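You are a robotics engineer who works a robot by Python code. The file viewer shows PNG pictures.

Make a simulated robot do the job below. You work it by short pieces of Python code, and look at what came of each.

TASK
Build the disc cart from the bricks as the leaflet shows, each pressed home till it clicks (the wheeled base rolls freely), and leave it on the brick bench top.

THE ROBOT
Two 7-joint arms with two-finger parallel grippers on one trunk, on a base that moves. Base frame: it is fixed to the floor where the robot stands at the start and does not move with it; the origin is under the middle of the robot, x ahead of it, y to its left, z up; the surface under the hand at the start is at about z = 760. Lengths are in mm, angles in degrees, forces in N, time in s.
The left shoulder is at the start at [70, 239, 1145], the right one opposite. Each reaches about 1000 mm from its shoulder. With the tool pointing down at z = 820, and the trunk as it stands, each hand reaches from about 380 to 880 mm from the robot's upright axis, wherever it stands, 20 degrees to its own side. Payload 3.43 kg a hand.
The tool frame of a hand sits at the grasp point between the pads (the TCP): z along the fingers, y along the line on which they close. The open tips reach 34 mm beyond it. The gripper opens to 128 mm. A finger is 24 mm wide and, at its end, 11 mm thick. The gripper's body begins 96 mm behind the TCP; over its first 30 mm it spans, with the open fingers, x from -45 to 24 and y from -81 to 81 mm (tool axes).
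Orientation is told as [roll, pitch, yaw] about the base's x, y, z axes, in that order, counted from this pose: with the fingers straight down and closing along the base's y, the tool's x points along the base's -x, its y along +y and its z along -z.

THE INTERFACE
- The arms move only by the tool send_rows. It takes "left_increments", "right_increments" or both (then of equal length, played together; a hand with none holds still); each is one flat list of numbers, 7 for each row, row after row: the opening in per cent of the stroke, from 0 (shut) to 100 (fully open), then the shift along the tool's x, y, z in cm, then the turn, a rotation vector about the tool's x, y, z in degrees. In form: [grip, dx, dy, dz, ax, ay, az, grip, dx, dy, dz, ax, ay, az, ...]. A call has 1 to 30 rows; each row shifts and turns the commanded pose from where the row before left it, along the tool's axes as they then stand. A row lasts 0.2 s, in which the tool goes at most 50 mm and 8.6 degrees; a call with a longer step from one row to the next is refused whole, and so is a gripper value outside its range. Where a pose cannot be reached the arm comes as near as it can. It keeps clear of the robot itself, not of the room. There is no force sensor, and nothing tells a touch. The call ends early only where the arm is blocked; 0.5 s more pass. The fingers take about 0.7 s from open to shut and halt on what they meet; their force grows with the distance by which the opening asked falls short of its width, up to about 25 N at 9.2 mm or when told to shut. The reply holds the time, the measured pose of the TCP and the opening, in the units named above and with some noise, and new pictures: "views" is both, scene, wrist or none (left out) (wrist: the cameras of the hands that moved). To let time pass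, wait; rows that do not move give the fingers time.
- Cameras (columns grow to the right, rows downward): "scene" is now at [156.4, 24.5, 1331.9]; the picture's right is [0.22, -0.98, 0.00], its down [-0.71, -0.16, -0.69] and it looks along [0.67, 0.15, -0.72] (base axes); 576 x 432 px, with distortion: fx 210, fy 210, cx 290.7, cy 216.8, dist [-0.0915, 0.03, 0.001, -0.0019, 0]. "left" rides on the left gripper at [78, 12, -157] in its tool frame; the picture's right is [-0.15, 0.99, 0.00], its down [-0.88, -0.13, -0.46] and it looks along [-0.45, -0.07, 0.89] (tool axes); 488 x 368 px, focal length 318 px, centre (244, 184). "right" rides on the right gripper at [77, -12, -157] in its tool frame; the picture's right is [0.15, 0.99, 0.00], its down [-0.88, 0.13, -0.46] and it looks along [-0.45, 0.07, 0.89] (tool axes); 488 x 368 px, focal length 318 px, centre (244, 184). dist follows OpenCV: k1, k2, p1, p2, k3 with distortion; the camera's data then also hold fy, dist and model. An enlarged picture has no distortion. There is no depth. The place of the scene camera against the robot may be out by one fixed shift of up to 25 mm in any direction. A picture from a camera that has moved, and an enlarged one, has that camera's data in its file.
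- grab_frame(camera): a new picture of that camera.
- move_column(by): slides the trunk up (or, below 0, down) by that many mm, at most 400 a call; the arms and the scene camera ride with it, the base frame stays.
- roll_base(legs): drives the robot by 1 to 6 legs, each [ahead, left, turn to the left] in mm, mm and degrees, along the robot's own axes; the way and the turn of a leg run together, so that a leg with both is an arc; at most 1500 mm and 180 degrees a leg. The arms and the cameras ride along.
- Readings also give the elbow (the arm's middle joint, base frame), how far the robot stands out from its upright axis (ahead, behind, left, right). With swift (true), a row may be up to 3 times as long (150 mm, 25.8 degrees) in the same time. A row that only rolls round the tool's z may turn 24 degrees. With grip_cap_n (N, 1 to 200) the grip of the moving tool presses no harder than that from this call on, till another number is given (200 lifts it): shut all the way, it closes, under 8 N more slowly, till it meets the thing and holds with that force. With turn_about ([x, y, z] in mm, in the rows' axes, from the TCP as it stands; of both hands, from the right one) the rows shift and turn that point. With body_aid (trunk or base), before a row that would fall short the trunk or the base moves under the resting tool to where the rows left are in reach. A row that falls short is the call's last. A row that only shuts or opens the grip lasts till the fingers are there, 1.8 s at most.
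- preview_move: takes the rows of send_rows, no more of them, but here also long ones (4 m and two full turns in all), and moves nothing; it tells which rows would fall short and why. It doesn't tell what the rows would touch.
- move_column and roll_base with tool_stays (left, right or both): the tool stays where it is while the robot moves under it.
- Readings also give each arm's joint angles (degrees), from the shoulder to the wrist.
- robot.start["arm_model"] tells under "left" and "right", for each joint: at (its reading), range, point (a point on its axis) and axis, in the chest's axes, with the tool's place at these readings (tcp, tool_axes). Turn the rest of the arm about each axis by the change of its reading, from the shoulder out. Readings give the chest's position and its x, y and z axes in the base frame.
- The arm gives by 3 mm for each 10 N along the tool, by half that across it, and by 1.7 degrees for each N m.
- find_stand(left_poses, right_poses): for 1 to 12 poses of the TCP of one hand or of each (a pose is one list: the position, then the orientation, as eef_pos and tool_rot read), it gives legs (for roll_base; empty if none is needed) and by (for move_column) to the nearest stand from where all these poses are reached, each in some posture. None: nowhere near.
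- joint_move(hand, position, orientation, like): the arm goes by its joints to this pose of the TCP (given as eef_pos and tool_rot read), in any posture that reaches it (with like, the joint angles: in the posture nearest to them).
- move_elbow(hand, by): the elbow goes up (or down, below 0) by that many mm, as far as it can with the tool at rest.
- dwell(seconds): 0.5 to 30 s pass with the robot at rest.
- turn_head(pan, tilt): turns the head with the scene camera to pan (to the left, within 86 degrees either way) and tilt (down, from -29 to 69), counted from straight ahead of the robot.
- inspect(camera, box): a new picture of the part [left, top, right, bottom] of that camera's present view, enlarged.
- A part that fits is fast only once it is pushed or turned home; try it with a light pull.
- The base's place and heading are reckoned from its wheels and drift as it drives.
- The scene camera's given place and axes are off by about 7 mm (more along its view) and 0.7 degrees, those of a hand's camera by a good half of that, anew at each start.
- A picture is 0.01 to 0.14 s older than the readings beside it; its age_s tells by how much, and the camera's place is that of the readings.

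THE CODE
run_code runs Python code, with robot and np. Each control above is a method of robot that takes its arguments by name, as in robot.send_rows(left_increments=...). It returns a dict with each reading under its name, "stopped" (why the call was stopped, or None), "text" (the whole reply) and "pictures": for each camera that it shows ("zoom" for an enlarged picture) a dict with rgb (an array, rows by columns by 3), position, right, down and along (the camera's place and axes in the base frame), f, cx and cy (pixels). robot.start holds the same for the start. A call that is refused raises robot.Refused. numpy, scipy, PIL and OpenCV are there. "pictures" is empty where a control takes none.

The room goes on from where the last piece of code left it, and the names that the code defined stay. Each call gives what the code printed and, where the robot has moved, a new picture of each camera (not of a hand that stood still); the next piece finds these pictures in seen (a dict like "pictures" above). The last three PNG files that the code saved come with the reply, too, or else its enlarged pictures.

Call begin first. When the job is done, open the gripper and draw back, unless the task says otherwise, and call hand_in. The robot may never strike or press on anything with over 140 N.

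Request:
begin()

```text
The code runs in /workdir/runs/start0.
time: 0.0
left_eef_pos: [432.5, 402.7, 1092.1]
left_tool_rot: [0.0, 0.2, 0.0]
left_width: 128.1
left_joint angles: [96.2, 70.8, -64.1, 122.2, 109.9, -115.2, 56.3]
left_elbow: [238.4, 630.2, 1179.3]
right_eef_pos: [707.4, -76.2, 1063.8]
right_tool_rot: [0.0, 0.0, 0.1]
right_width: 127.9
right_joint angles: [97.8, 15.2, -77.8, 68.3, -88.3, 105.9, -125.8]
right_elbow: [486.6, -320.2, 1208.5]
trunk travel left (down, up): [-625.0, 315.0]
robot x, y, heading: [-2.2, -2.7, 0.0]
stands out: [762.0, 299.0, 716.0, 401.0]
chest position: [4.0, 1.9, 1144.1]
chest axes: [[1.0, 0.0, -0.0041], [0.0, 1.0, -0.0015], [0.0041, 0.0015, 1.0]]
head pan, tilt: [12.6, 46.0]
at 0 s; pictures: scene, right, left
```

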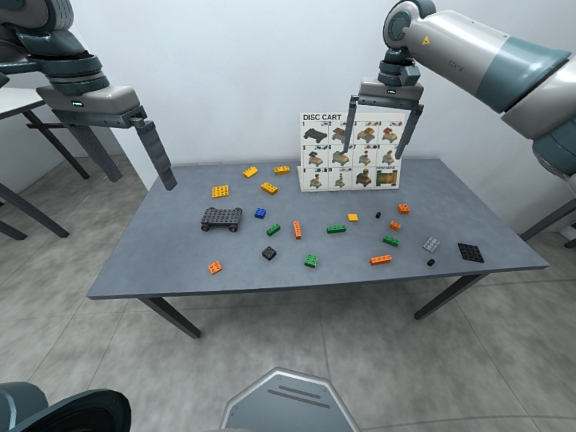

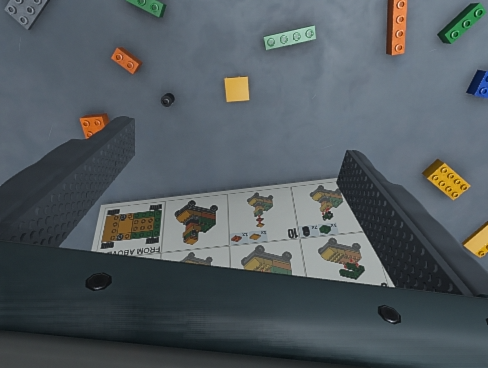

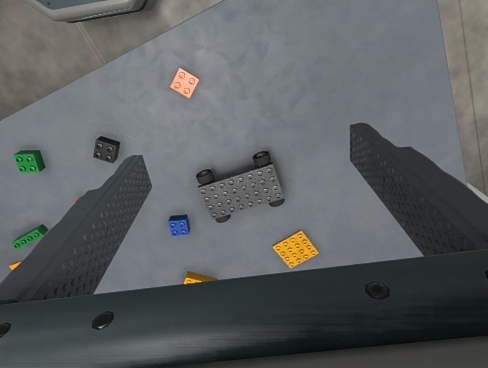

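```python
print(robot.start.keys())
for k,v in robot.start.items():
    if k not in('pictures','text'): print(k,v)
for c,p in robot.start['pictures'].items():
    print(c,{k:v for k,v in p.items() if k!='rgb'})
r=robot.inspect(camera='scene',box=[290,105,410,195])
print(r['text'])
print(r['pictures']['zoom']['rgb'].shape)
```

```text
dict_keys(['stopped', 'text', 'time', 'left_eef_pos', 'left_tool_rot', 'left_width', 'left_joint angles', 'left_elbow', 'right_eef_pos', 'right_tool_rot', 'right_width', 'right_joint angles', 'right_elbow', 'trunk travel left (down, up)', 'robot x, y, heading', 'stands out', 'chest position', 'chest axes', 'head pan, tilt', 'pictures', 'arm_model'])
stopped None
time 0.0
left_eef_pos [432.5, 402.7, 1092.1]
left_tool_rot [0.0, 0.2, 0.0]
left_width 128.1
left_joint angles [96.2, 70.8, -64.1, 122.2, 109.9, -115.2, 56.3]
left_elbow [238.4, 630.2, 1179.3]
right_eef_pos [707.4, -76.2, 1063.8]
right_tool_rot [0.0, 0.0, 0.1]
right_width 127.9
right_joint angles [97.8, 15.2, -77.8, 68.3, -88.3, 105.9, -125.8]
right_elbow [486.6, -320.2, 1208.5]
trunk travel left (down, up) [-625.0, 315.0]
robot x, y, heading [-2.2, -2.7, 0.0]
stands out [762.0, 299.0, 716.0, 401.0]
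chest position [4.0, 1.9, 1144.1]
chest axes [[1.0, 0.0, -0.0041], [0.0, 1.0, -0.0015], [0.0041, 0.0015, 1.0]]
head pan, tilt [12.6, 46.0]
arm_model {'left': {'at': [96.25, 70.77, -64.12, 122.22, 109.88, -115.21, 56.33], 'range': [[-66.0, 170.0], [-23.0, 147.0], [-147.0, 147.0], [2.0, 144.0], [-164.0, 164.0], [-115.0, 115.0], [-172.0, 172.0]], 'point': [[65.3, 161.6, 0.9], [65.3, 237.8, 1.0], [107.4, 359.1, 5.9], [231.5, 632.5, 34.8], [308.0, 572.1, 91.0], [422.0, 399.4, 188.8], [422.4, 399.6, 133.8]], 'axis': [[0.0, -1.0, -0.0015], [-0.1129, -0.0015, 0.9936], [-0.3273, -0.9441, -0.0386], [0.511, -0.1425, -0.8477], [-0.4979, 0.7548, -0.4271], [-0.8327, -0.5537, -0.0077], [-0.0072, -0.0032, 1.0]], 'slides': [False, False, False, False, False, False, False], 'tcp': [423.7, 400.1, -47.2], 'tool_axes': [[-1.0, 0.0008, -0.0072], [0.0008, 1.0, 0.0032], [0.0072, 0.0032, -1.0]]}, 'right': {'at': [97.76, 15.16, -77.76, 68.32, -88.31, 105.85, -125.78], 'range': [[-66.0, 170.0], [-23.0, 147.0], [-147.0, 147.0], [2.0, 144.0], [-164.0, 164.0], [-115.0, 115.0], [-172.0, 172.0]], 'point': [[65.3, -165.0, 0.4], [65.3, -241.1, 0.3], [188.2, -274.7, 17.5], [482.1, -322.5, 65.6], [568.8, -257.8, 96.8], [697.2, -79.4, 160.6], [697.6, -79.3, 105.6]], 'axis': [[0.0, -1.0, -0.0015], [0.139, 0.0014, -0.9903], [0.9558, -0.2617, 0.1338], [-0.1907, -0.206, 0.9598], [0.5609, 0.7796, 0.2787], [-0.8109, 0.5852, -0.0049], [0.0074, 0.0018, -1.0]], 'slides': [False, False, False, False, False, False, False], 'tcp': [698.9, -78.9, -75.4], 'tool_axes': [[-1.0, 0.0006, -0.0074], [0.0006, 1.0, 0.0018], [0.0074, 0.0018, -1.0]]}}
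scene {'position': array([ 156.4,   24.5, 1331.9]), 'right': array([ 2.177e-01, -9.760e-01,  5.000e-04]), 'down': array([-0.7052, -0.1577, -0.6912]), 'along': array([ 0.6747,  0.1501, -0.7226]), 'f': 210.0, 'cx': 290.7, 'cy': 216.8, 'fy': 210.0, 'dist': array([-0.0915,  0.03  ,  0.001 , -0.0019,  0.    ]), 'model': 'radial', 'age_s': 0.094}
right {'position': array([ 631. ,  -86.5, 1220.3]), 'right': array([-0.1454,  0.9894, -0.0018]), 'down': array([0.8805, 0.1302, 0.4558]), 'along': array([ 0.4512,  0.0648, -0.89  ]), 'f': 317.9, 'cx': 244.0, 'cy': 184.0, 'age_s': 0.063}
left {'position': array([ 355.3,  415.9, 1249.2]), 'right': array([0.1464, 0.9892, 0.001 ]), 'down': array([ 0.8805, -0.1307,  0.4558]), 'along': array([ 0.451 , -0.0658, -0.8901]), 'f': 317.9, 'cx': 244.0, 'cy': 184.0, 'age_s': 0.086}
4.53 times; it has an f, cx and cy of its own
(435, 576, 3)
at 0 s; pictures: 002_zoom.png
```

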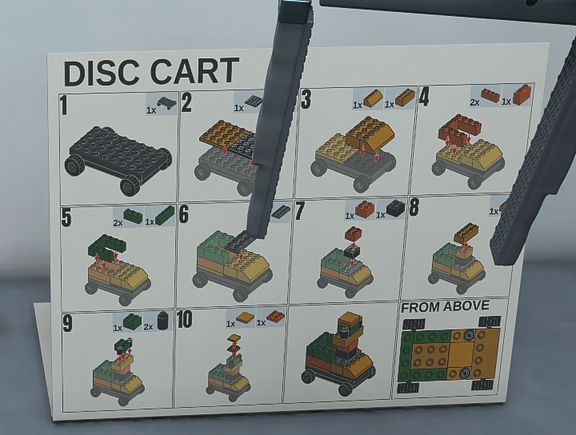

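```python
import cv2, time
from scipy.spatial.transform import Rotation as Rot
from PIL import Image
R0=np.diag([-1.,1,-1])
def rpy2R(r): return Rot.from_euler('xyz',r,degrees=True).as_matrix()@R0
def R2rpy(R): return Rot.from_matrix(R@R0).as_euler('xyz',degrees=True)
def ray(p,u,v):
    fy=p.get('fy',p['f'])
    if 'dist' in p and p['dist'] is not None and np.any(p['dist']):
        K=np.array([[p['f'],0,p['cx']],[0,fy,p['cy']],[0,0,1]])
        x,y=cv2.undistortPointsIter(np.array([[[u,v]]],float),K,np.array(p['dist']),None,None,(3,50,1e-8))[0,0]
    else:
        x,y=(u-p['cx'])/p['f'],(v-p['cy'])/fy
    d=x*np.array(p['right'])+y*np.array(p['down'])+np.array(p['along'])
    return d/np.linalg.norm(d)
def hit(p,u,v,z):
    d=ray(p,u,v); o=np.array(p['position']); return o+d*(z-o[2])/d[2]
def proj(p,X):
    X=np.atleast_2d(X)-np.array(p['position'])
    c=np.stack([X@p['right'],X@p['down'],X@p['along']],1)
    fy=p.get('fy',p['f'])
    K=np.array([[p['f'],0,p['cx']],[0,fy,p['cy']],[0,0,1]])
    d=np.array(p['dist']) if 'dist' in p else np.zeros(5)
    return cv2.projectPoints(c,np.zeros(3),np.zeros(3),K,d)[0][:,0]
def save(rgb,name,s=1):
    im=Image.fromarray(np.asarray(rgb).astype(np.uint8))
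    if s!=1: im=im.resize((int(im.width*s),int(im.height*s)),Image.LANCZOS)
    im.save(name)
ps=robot.start['pictures']['scene']
for n,(u,v) in dict(leafL=(301,192),leafR=(399,188),tabFL=(87,297),tabFR=(549,266),tabBL=(165,165),tabBR=(439,158),base=(222,220),plate_y=(220,191),plate_k=(471,252),org=(214,267)).items():
    print(n,hit(ps,u,v,760).round())
for b in ([130,150,330,290],[300,180,500,290]):
    r=robot.inspect(camera='scene',box=b)
```

```text
leafL [843. 132. 760.]
leafR [ 971. -292.  760.]
tabFL [250. 647. 760.]
tabFR [ 660. -733.  760.]
tabBL [911. 856. 760.]
tabBR [1310. -560.  760.]
base [618. 391. 760.]
plate_y [775. 475. 760.]
plate_k [ 663. -497.  760.]
org [428. 329. 760.]
at 0 s; pictures: 003_zoom.png, 004_zoom.png
```

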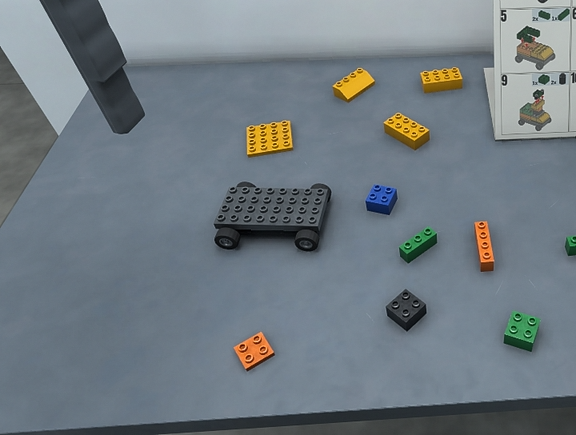

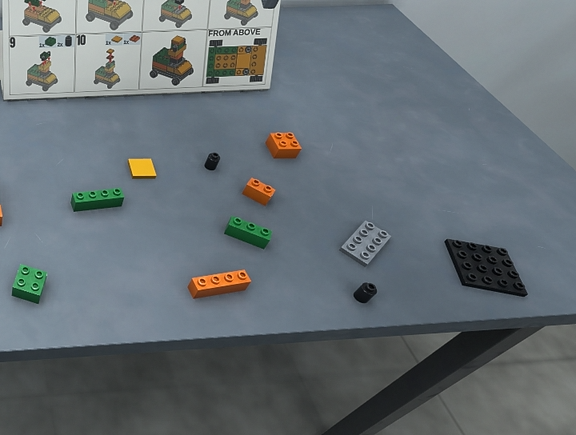

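```python
S={'last':robot.start}
GR={'left':100.,'right':100.}
def upd(r):
    if 'left_eef_pos' in r: S['last']=r
    return r
def pose(h,r=None):
    r=r or S['last']
    return np.array(r[h+'_eef_pos'],float),rpy2R(r[h+'_tool_rot'])
def rows_between(p0,Ra,p1,Rb,grip,step=45.,astep=8.,n=None):
    rv=Rot.from_matrix(Ra.T@Rb).as_rotvec(degrees=True)
    if n is None: n=int(max(1,np.ceil(np.linalg.norm(p1-p0)/step),np.ceil(np.linalg.norm(rv)/astep)))
    rows=[];R=Ra.copy()
    for i in range(n):
        d=R.T@((p1-p0)/n)/10
        rows.append([grip,*d,*(rv/n)])
        R=R@Rot.from_rotvec(rv/n,degrees=True).as_matrix()
    return rows
def flat(rows): return [float(x) for r in rows for x in r]
def short(r,h):
    return f"t={r['time']} {h} pos {r[h+'_eef_pos']} rot {r[h+'_tool_rot']} w {r[h+'_width']} stopped={r['stopped']}"
p0,Ra=pose('right')
tgt=np.array([700,-140,1000.]);Rb=rpy2R([0,-50,16.5])
rows=rows_between(p0,Ra,tgt,Rb,100)
print(robot.preview_move(right_increments=flat(rows))['text'])
print(robot.find_stand(right_poses=[[*tgt,0,-50,16.5]])['text'])
```

```text
every row is in reach
legs: []
by: 0.0
at 0 s; pictures: scene
```

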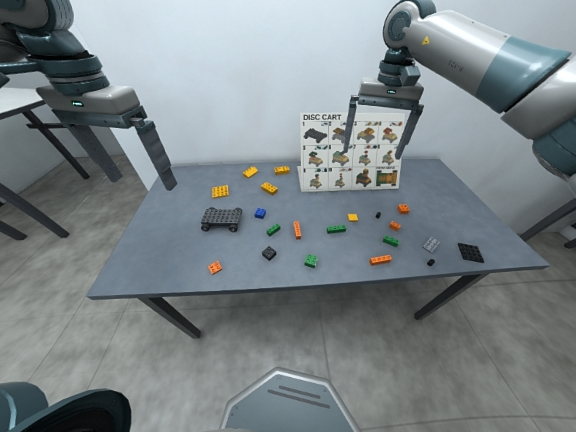

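```python
r=upd(robot.send_rows(right_increments=flat(rows),views='none'));print(r['text'])
```

```text
time: 2.8
left_eef_pos: [432.6, 402.6, 1092.2]
left_tool_rot: [0.0, 0.2, 0.0]
left_width: 128.1
left_joint angles: [96.2, 70.8, -64.1, 122.0, 109.9, -115.2, 56.1]
left_elbow: [238.4, 630.2, 1179.3]
right_eef_pos: [697.7, -140.0, 1001.2]
right_tool_rot: [-0.2, -49.7, 16.4]
right_width: 127.9
right_joint angles: [85.4, 42.9, -82.1, 118.4, -134.7, 71.0, -115.6]
right_elbow: [405.5, -505.0, 1117.7]
right joints allow a turn about the tool's z of: [340.0, -100.0]
trunk travel left (down, up): [-625.0, 315.0]
robot x, y, heading: [-2.2, -2.7, 0.0]
stands out: [752.0, 299.0, 715.0, 580.0]
chest position: [3.4, 0.9, 1145.6]
chest axes: [[1.0, 0.0, -0.0035], [0.0, 1.0, -0.0008], [0.0035, 0.0008, 1.0]]
head pan, tilt: [12.6, 46.0]
at 3 s; pictures: scene, right
```

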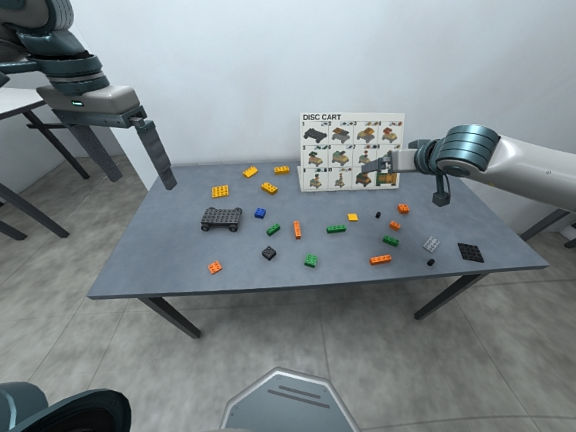

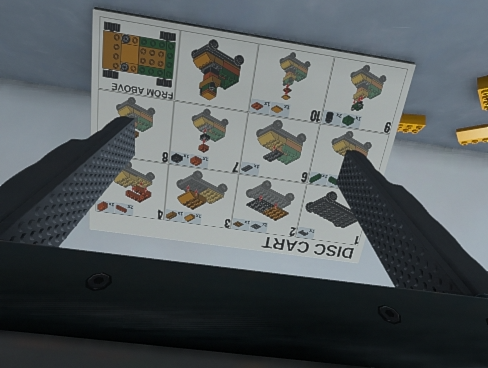

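```python
def zoom(cam,box):
    return robot.inspect(camera=cam,box=[int(b) for b in box])['pictures']['zoom']
def panel(cam,c,w=100,h=76):
    x=min(max(c[0]-w/2,0),488-w);y=min(max(c[1]-h/2,0),368-h)
    return zoom(cam,[x,y,x+w,y+h])
def sheet(ims,name,cols=2,rot=True,s=1):
    ims=[i[::-1,::-1] if rot else i for i in ims]
    H=max(i.shape[0] for i in ims);W=max(i.shape[1] for i in ims)
    rws=(len(ims)+cols-1)//cols
    M=np.zeros((H*rws,W*cols,3),np.uint8)
    for k,i in enumerate(ims): M[(k//cols)*H:(k//cols)*H+i.shape[0],(k%cols)*W:(k%cols)*W+i.shape[1]]=i
    save(M,name,s)
Z={}
for n,c in {2:(266,205),3:(200,195),6:(275,146),7:(207,136),9:(368,92),10:(290,82),11:(215,68),12:(138,56)}.items():
    Z[n]=panel('right',c,92,70)
print(Z[2]['rgb'].shape)
sheet([Z[k]['rgb'] for k in (2,3,6,7)],'a.png',s=1.5)
sheet([Z[k]['rgb'] for k in (9,10,11,12)],'b.png',s=1.5)
```

```text
(368, 488, 3)
at 3 s; pictures: a.png, b.png
```

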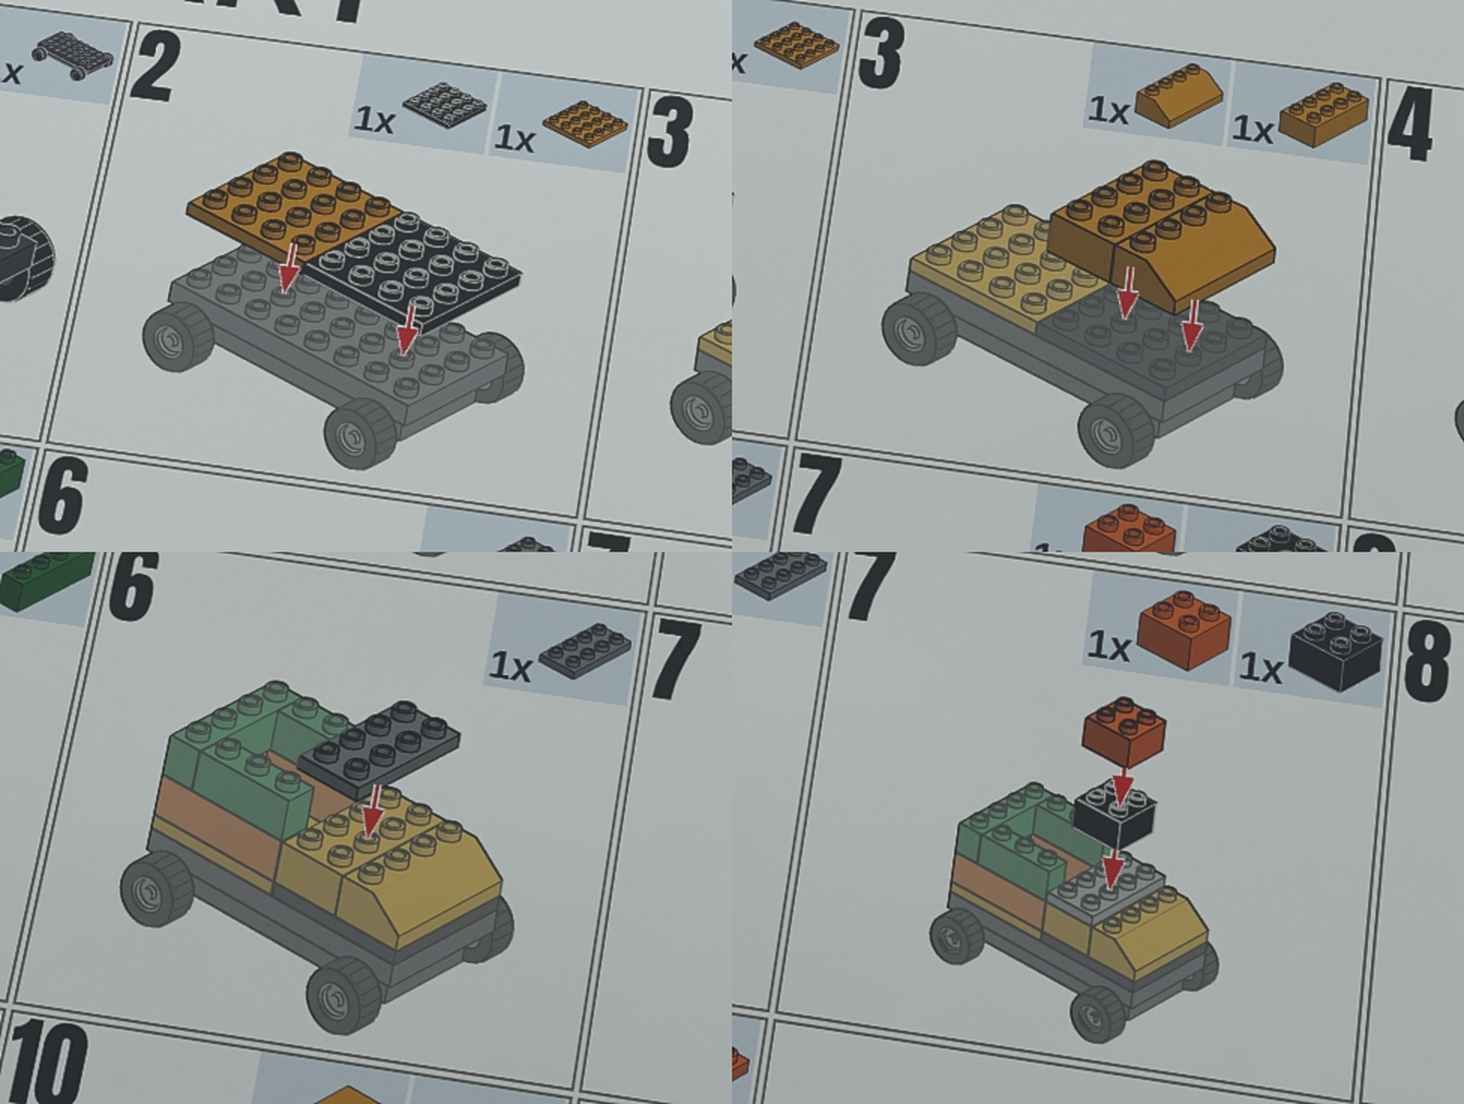

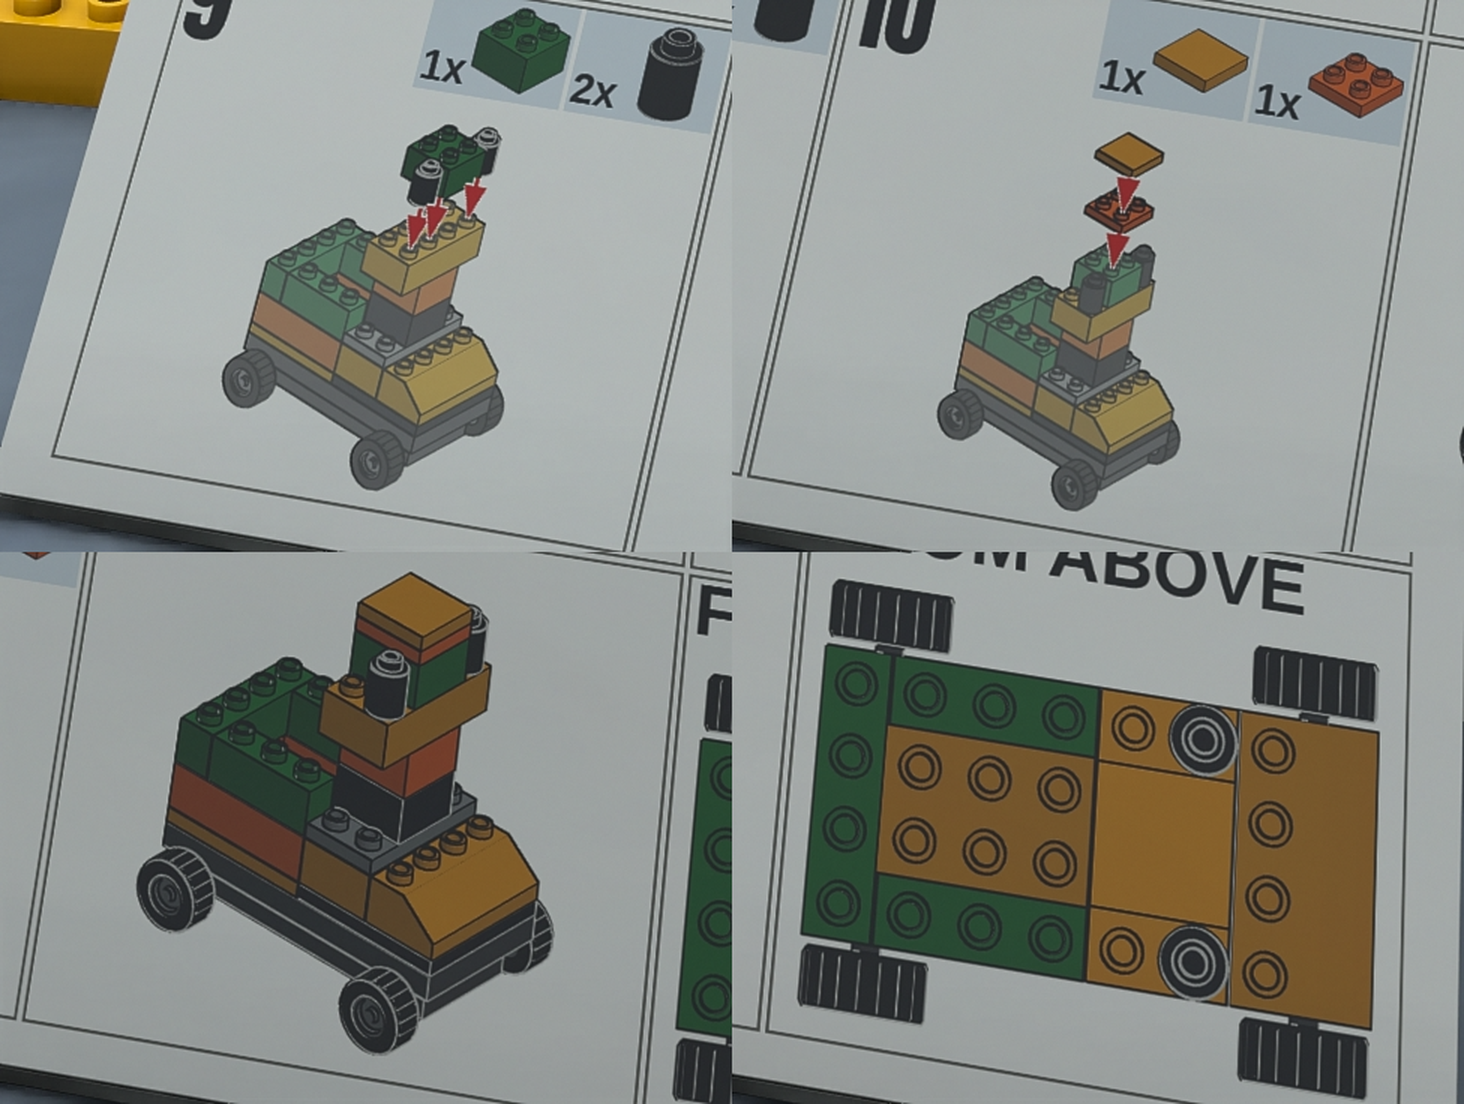

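```python
def go(h,p,rpy=None,grip=None,R=None,step=45.,astep=8.,n=None,check=True,**kw):
    p0,Ra=pose(h)
    Rb=R if R is not None else (rpy2R(rpy) if rpy is not None else Ra)
    if grip is not None: GR[h]=grip
    rows=rows_between(p0,Ra,np.array(p,float),Rb,GR[h],step,astep,n)
    for i in range(0,len(rows),30):
        a={h+'_increments':flat(rows[i:i+30])}
        if check:
            t=robot.preview_move(**a)['text']
            if 'every row is in reach' not in t:
                print('PREVIEW:',t); raise RuntimeError('unreachable')
        r=upd(robot.send_rows(**a,views='none',**kw))
        if r['stopped']: print('STOPPED',r['stopped']); break
    return r
r=go('right',[690,-135,1100],[0,-58,16.5]);print(short(r,'right'))
```

```text
t=4.0 right pos [689.7, -136.5, 1099.3] rot [0.3, -58.3, 16.1] w 127.9 stopped=None
at 4 s; pictures: scene, right
```

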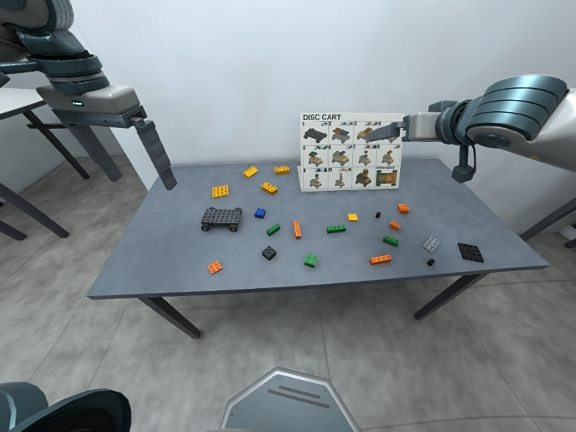

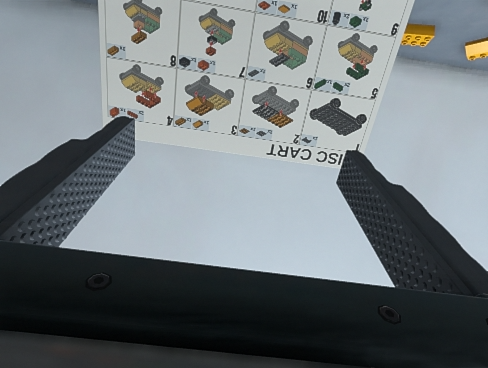

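```python
for n,c in {1:(335,120),4:(141,92),5:(354,60),8:(141,30)}.items():
    Z[n]=panel('right',c,84,64)
sheet([Z[k]['rgb'] for k in (1,4,5,8)],'a.png',s=1.6)
```

```text
at 4 s; pictures: a.png
```

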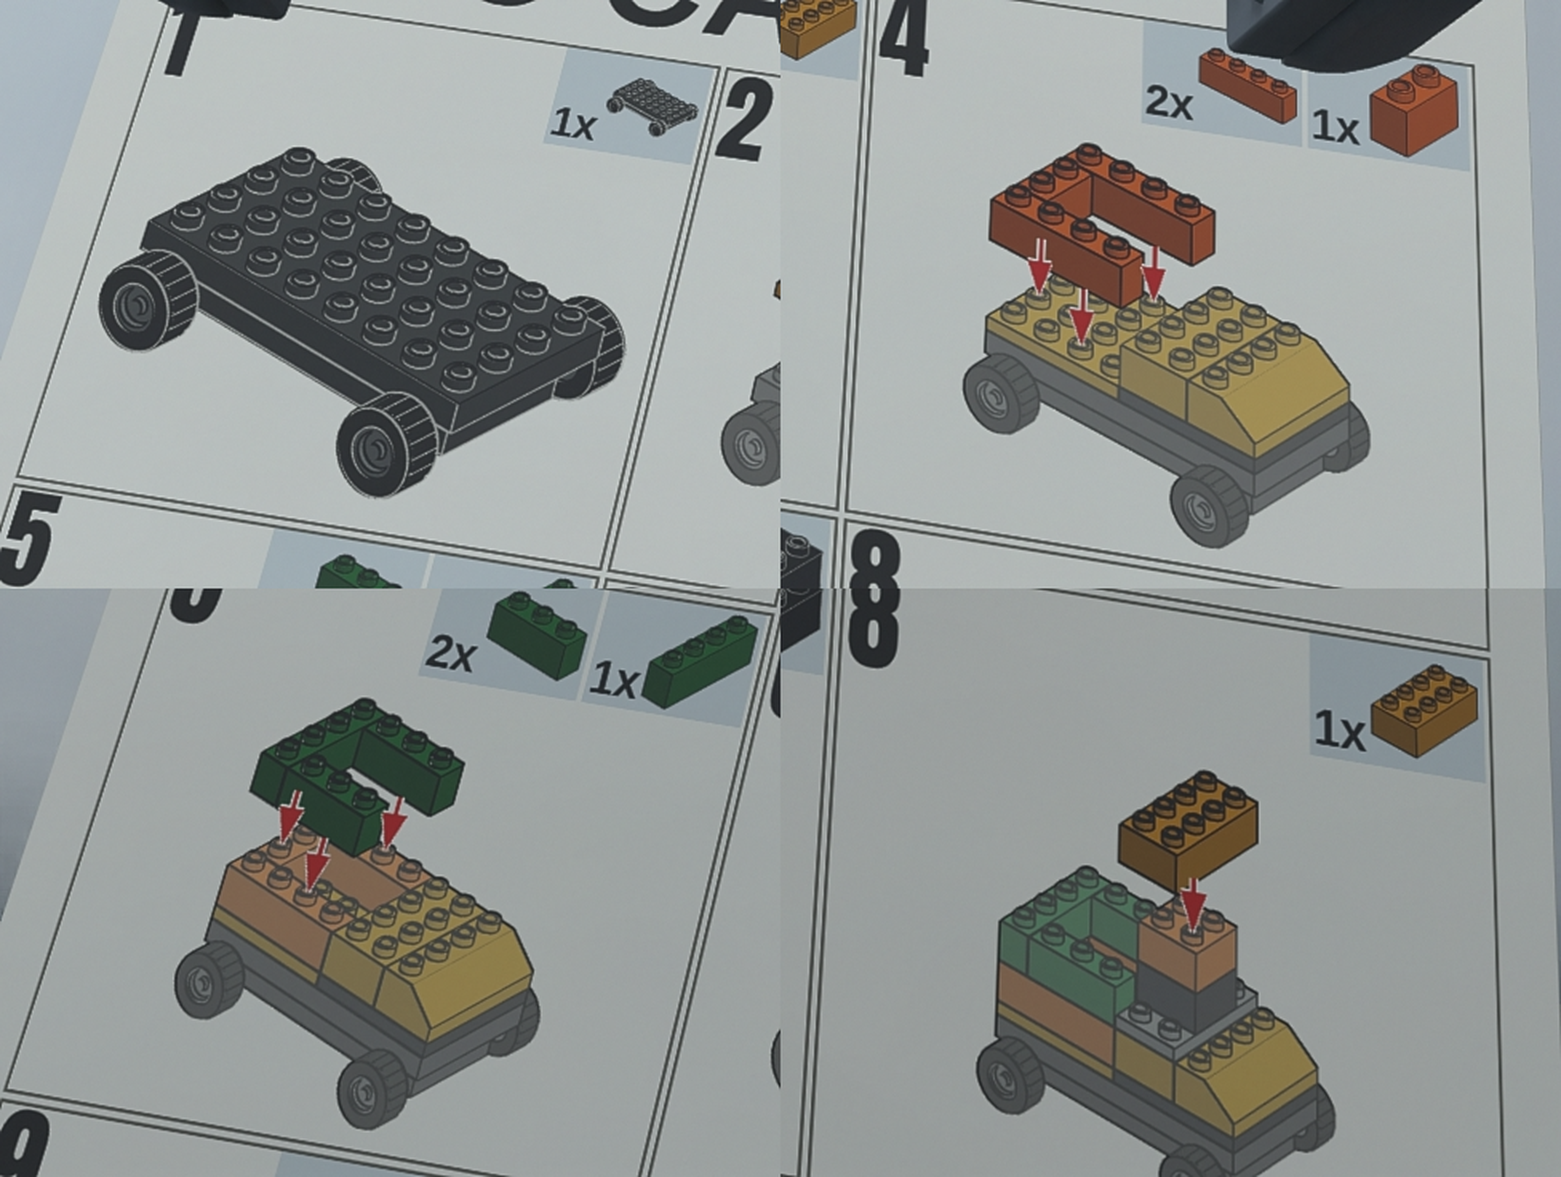

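```python
r=go('right',[560,-300,1000],[0,0,16.5]);print(short(r,'right'))
r=go('left',[590,385,900],[0,0,16.5]);print(r['text'])
```

```text
t=6.4 right pos [560.8, -300.2, 1000.2] rot [-0.2, 0.0, 16.8] w 127.9 stopped=None
time: 8.7
left_eef_pos: [590.4, 385.7, 901.0]
left_tool_rot: [0.1, -0.1, 16.4]
left_width: 128.1
left_joint angles: [80.7, 58.8, -78.1, 102.2, 85.8, -94.7, 59.1]
left_elbow: [314.9, 589.8, 1111.1]
right_eef_pos: [561.7, -300.9, 999.8]
right_tool_rot: [-0.2, 0.0, 16.8]
right_width: 127.9
right_joint angles: [96.3, 53.1, -83.9, 109.7, -82.8, 99.2, -139.5]
right_elbow: [351.8, -563.8, 1176.6]
left joints allow a turn about the tool's z of: [230.0, -110.0]
trunk travel left (down, up): [-625.0, 315.0]
robot x, y, heading: [-2.2, -2.7, 0.0]
stands out: [645.0, 299.0, 668.0, 638.0]
chest position: [4.1, 0.3, 1145.5]
chest axes: [[1.0, -0.0001, -0.004], [0.0001, 1.0, -0.0002], [0.004, 0.0002, 1.0]]
head pan, tilt: [12.6, 46.0]
at 9 s; pictures: scene, right, left
```

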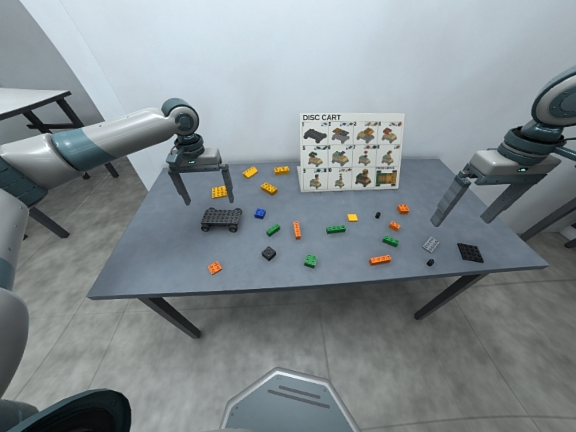

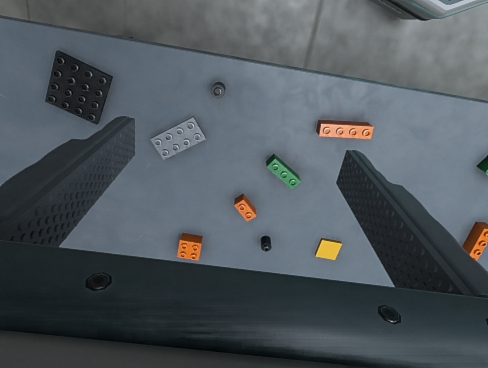

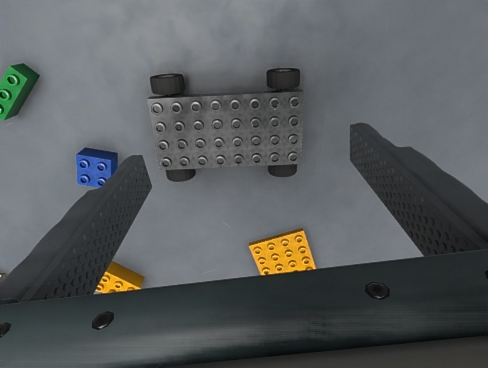

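```python
z1=zoom('left',[135,55,315,190]);z2=zoom('left',[140,65,230,133])
print({k:v for k,v in z1.items() if k!='rgb'})
print({k:v for k,v in z2.items() if k!='rgb'})
r=robot.grab_frame(camera='left');print(r.keys());print({k:v for k,v in r['pictures']['left'].items() if k!='rgb'})
sheet([z1['rgb'],z2['rgb']],'a.png',rot=False,s=1.6)
for i in range(5):
    r=upd(robot.dwell(seconds=0.5));print(short(r,'left'))
```

```text
{'position': array([ 512.8,  375.8, 1057.1]), 'right': array([-0.1388,  0.9903,  0.0026]), 'down': array([0.8806, 0.1222, 0.4579]), 'along': array([ 0.4531,  0.0658, -0.889 ]), 'f': 861.8, 'cx': 295.5, 'cy': 350.7, 'age_s': 0.071}
{'position': array([ 512.8,  375.8, 1057.1]), 'right': array([-0.1388,  0.9903,  0.0026]), 'down': array([0.8806, 0.1222, 0.4579]), 'along': array([ 0.4531,  0.0658, -0.889 ]), 'f': 1720.4, 'cx': 563.3, 'cy': 644.0, 'age_s': 0.071}
dict_keys(['stopped', 'text', 'taken', 'pictures'])
{'position': array([ 512.8,  375.8, 1057.1]), 'right': array([-0.1388,  0.9903,  0.0026]), 'down': array([0.8806, 0.1222, 0.4579]), 'along': array([ 0.4531,  0.0658, -0.889 ]), 'f': 317.9, 'cx': 244.0, 'cy': 184.0, 'age_s': 0.071}
t=9.2 left pos [591.3, 385.5, 901.1] rot [0.1, -0.1, 16.4] w 128.1 stopped=None
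t=9.7 left pos [591.2, 385.6, 901.1] rot [0.1, -0.1, 16.4] w 128.1 stopped=None
t=10.2 left pos [591.2, 385.6, 901.1] rot [0.1, -0.1, 16.4] w 128.1 stopped=None
t=10.8 left pos [591.2, 385.6, 901.1] rot [0.1, -0.1, 16.4] w 128.1 stopped=None
t=11.3 left pos [591.2, 385.6, 901.1] rot [0.1, -0.1, 16.4] w 128.1 stopped=None
at 11 s; pictures: scene, a.png
```

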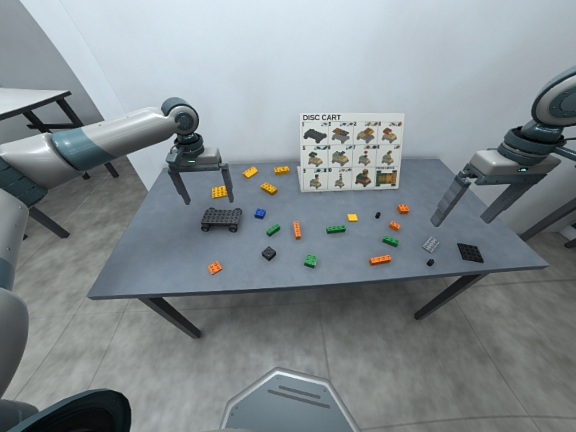

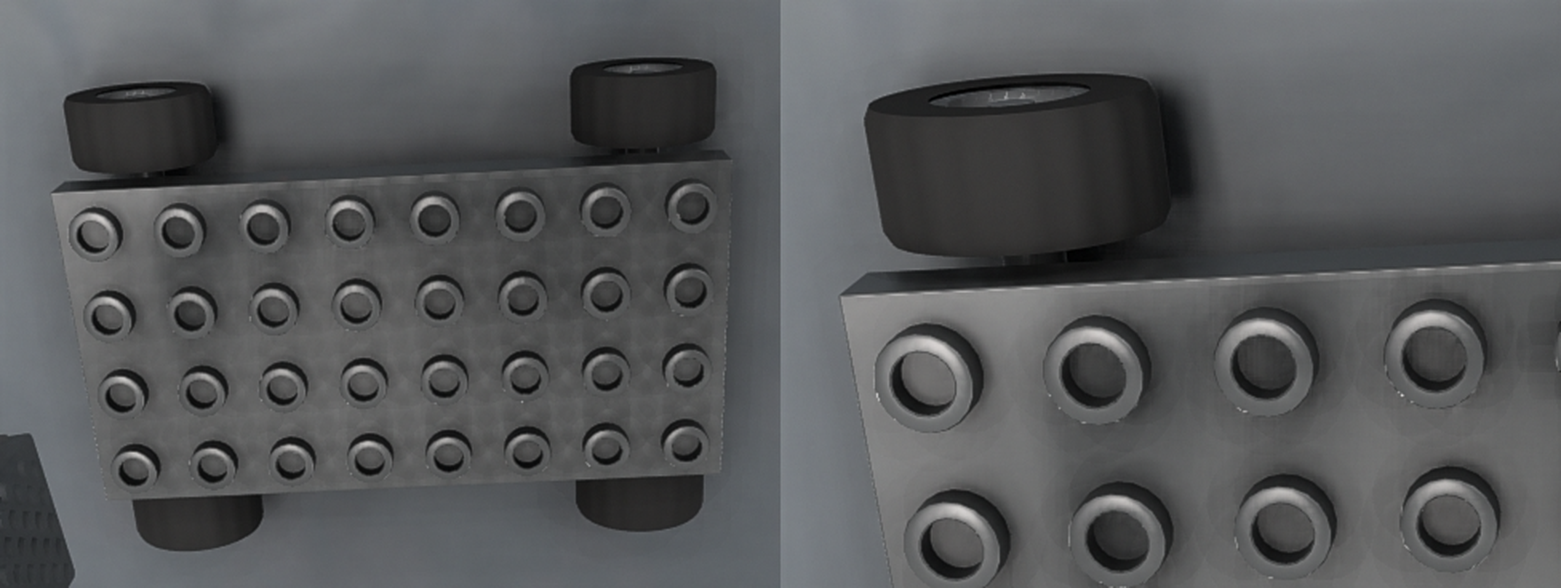

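```python
def camM(p): return np.stack([p['right'],p['down'],p['along']],1).astype(float)
def orth(M):
    U,_,V=np.linalg.svd(M);return U@V
NOM={}
for h in ('left','right'):
    upd(robot.dwell(seconds=0.5))
    p=robot.grab_frame(camera=h)['pictures'][h];t,R=pose(h)
    NOM[h]=(R.T@(p['position']-t),orth(R.T@camM(p)));print(h,NOM[h][0].round(2),NOM[h][1].round(4).T)
def view_pose(h,C,rpy,dist,uv=(244,110)):
    R=rpy2R(rpy);d=np.array([(uv[0]-244)/318,(uv[1]-184)/318,1]);d/=np.linalg.norm(d)
    return np.array(C)-R@(NOM[h][0]+NOM[h][1]@d*dist)
def lowest(t,R,w=128):
    P=np.array([[x,y,34] for x in(-12,12) for y in(-w/2-11,w/2+11)]+[[x,y,-96] for x in(-45,24) for y in(-81,81)])
    return (t+P@R.T)[:,2].min()
def nomcam(h):
    t,R=pose(h);M=R@NOM[h][1]
    return dict(position=t+R@NOM[h][0],right=M[:,0],down=M[:,1],along=M[:,2],f=317.9,cx=244.,cy=184.)
def zoom_on(h,P,margin=8,minw=82):
    uv=proj(nomcam(h),P);lo=uv.min(0)-margin;hi=uv.max(0)+margin
    c=(lo+hi)/2;w=max(hi[0]-lo[0],(hi[1]-lo[1])*488/368,minw);w=min(w,488);hh=w*368/488
    x=np.clip(c[0]-w/2,0,488-w);y=np.clip(c[1]-hh/2,0,368-hh)
    z=zoom(h,[round(x),round(y),round(x+w),round(y+hh)]);z['tool']=pose(h);z['hand']=h;z['w']=S['last'][h+'_width']
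    return z
def settle(s=0.6): return upd(robot.dwell(seconds=s))
pts=np.array([(92,236),(692,208),(132,470),(684,444)])/1.6
for zz in (780,790,800):
    P=np.array([hit(z1,u,v,zz) for u,v in pts]);print(zz,P.mean(0).round(1),np.linalg.norm(P[0]-P[1])/7,np.linalg.norm(P[0]-P[2])/3,np.degrees(np.arctan2(*(P[1]-P[0])[1::-1])))
```

```text
left [  77.2    12.96 -157.01] [[-0.1463  0.9892  0.0018]
 [-0.8812 -0.1295 -0.4547]
 [-0.4496 -0.0681  0.8906]]
right [  74.55  -12.2  -156.96] [[ 0.1464  0.9892 -0.0025]
 [-0.881   0.1292 -0.4551]
 [-0.4499  0.0688  0.8904]]
780 [605.7 374.  780. ] 17.231864609612114 17.108588429951926 100.60775457308628
790 [602.3 374.  790. ] 16.61000013434643 16.491172752219963 100.60775457308628
800 [598.9 374.1 800. ] 15.988135659080752 15.87375707448804 100.60775457308623
at 12 s; pictures: scene
```

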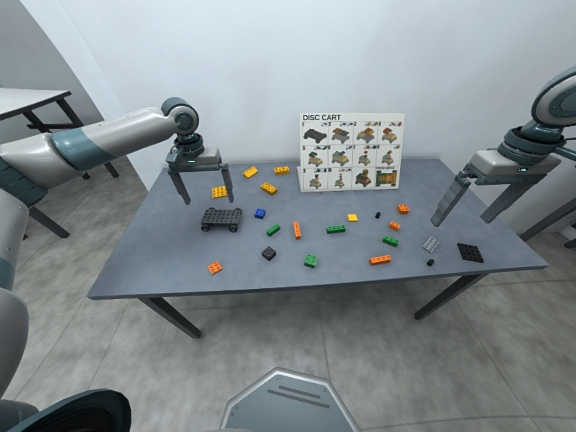

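```python
C=np.array([599,374,800.])
def boxpts(c,yaw,L,W,z0,z1):
    Rz=Rot.from_euler('z',yaw,degrees=True).as_matrix()
    return np.array([Rz@np.array([x*L/2,y*W/2,0])+[c[0],c[1],z] for x in(-1,1) for y in(-1,1) for z in(z0,z1)])
CP=boxpts(C,100.6,130,66,790,800)
VL=[]
plan=[([0,0,16],270,(244,110)),([0,0,16],380,(244,110)),([0,0,60],280,(244,110)),([0,0,105],280,(244,100)),([0,22,60],300,(244,110)),([20,0,16],310,(244,110)),([0,-25,16],300,(244,110)),([-20,0,16],310,(244,110)),([0,20,16],300,(244,100)),([0,0,-30],280,(244,110)),([0,0,-70],280,(244,100)),([0,0,16],330,(120,60)),([0,0,16],330,(380,60)),([0,0,16],340,(244,210))]
for rpy,d,uv in plan:
    t=view_pose('left',C,rpy,d,uv);lo=lowest(t,rpy2R(rpy))
    if lo<825: print('skip',rpy,lo);continue
    try: r=go('left',t,rpy)
    except RuntimeError: print('unreach',rpy);continue
    settle();z=zoom_on('left',CP);VL.append(z)
    tt,R=z['tool'];print(rpy,t.round(),round(lo),(tt-t).round(1),(R.T@(z['position']-tt)).round(1),Rot.from_matrix(NOM['left'][1].T@R.T@camM(z)).as_rotvec(degrees=True).round(2))
sheet([z['rgb'] for z in VL],'a.png',cols=4,rot=False,s=0.8)
```

```text
[0, 0, 16] [612. 375. 905.] 871 [-0.4 -0.4  0.9] [  77.2   12.2 -156.2] [ 0.    0.27 -0.06]
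[0, 0, 16] [ 586.  371. 1012.] 978 [-0.9  1.  -1. ] [  77.6   12.  -157.3] [-0.07  0.13  0.17]
[0, 0, 60] [607. 382. 915.] 881 [ 0.1 -1.  -0.1] [  76.5   11.6 -155.5] [-0.1  -0.15  0.16]
[0, 0, 105] [598. 393. 917.] 883 [ 1.8  0.1 -0.3] [  77.5   11.3 -157. ] [-0.08  0.16  0.23]
[0, 22, 60] [628. 421. 922.] 886 [-1.8 -0.7  1. ] [  75.8   10.9 -158.3] [-0.14  0.05  0.2 ]
[20, 0, 16] [616. 326. 935.] 877 [-0.2  0.3  0.6] [  77.6   10.7 -158.4] [0.02 0.13 0.17]
[0, -25, 16] [550. 358. 924.] 888 [-1.8  0.6 -0.6] [  75.7   12.  -157.4] [-0.05  0.17  0.03]
[-20, 0, 16] [589. 421. 936.] 878 [1.  0.  0.5] [  77.1   12.9 -157.4] [-0.07  0.04  0.01]
[0, 20, 16] [658. 388. 923.] 887 [ 0.9 -1.6  0.6] [  76.5   12.3 -156.3] [0.07 0.09 0.  ]
[0, 0, -30] [607. 366. 915.] 881 [-1.6  0.7 -0.2] [  77.5   12.8 -156.8] [-0.07  0.02  0.1 ]
[0, 0, -70] [602. 355. 917.] 883 [ 1.6  0.9 -0.7] [  77.4   10.6 -156.3] [-0.1   0.1   0.12]
[0, 0, 16] [631. 491. 951.] 917 [-0.7  0.   0.5] [  77.5   11.9 -157.6] [-0.2   0.19 -0.05]
[0, 0, 16] [662. 258. 948.] 914 [ 0.3 -0.9 -0.1] [  77.5   13.5 -156.6] [0.02 0.13 0.09]
[0, 0, 16] [500. 360. 932.] 898 [1.  1.8 0.2] [  76.6   11.3 -157.4] [-0.05  0.2   0.  ]
at 44 s; pictures: scene, left, a.png
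```

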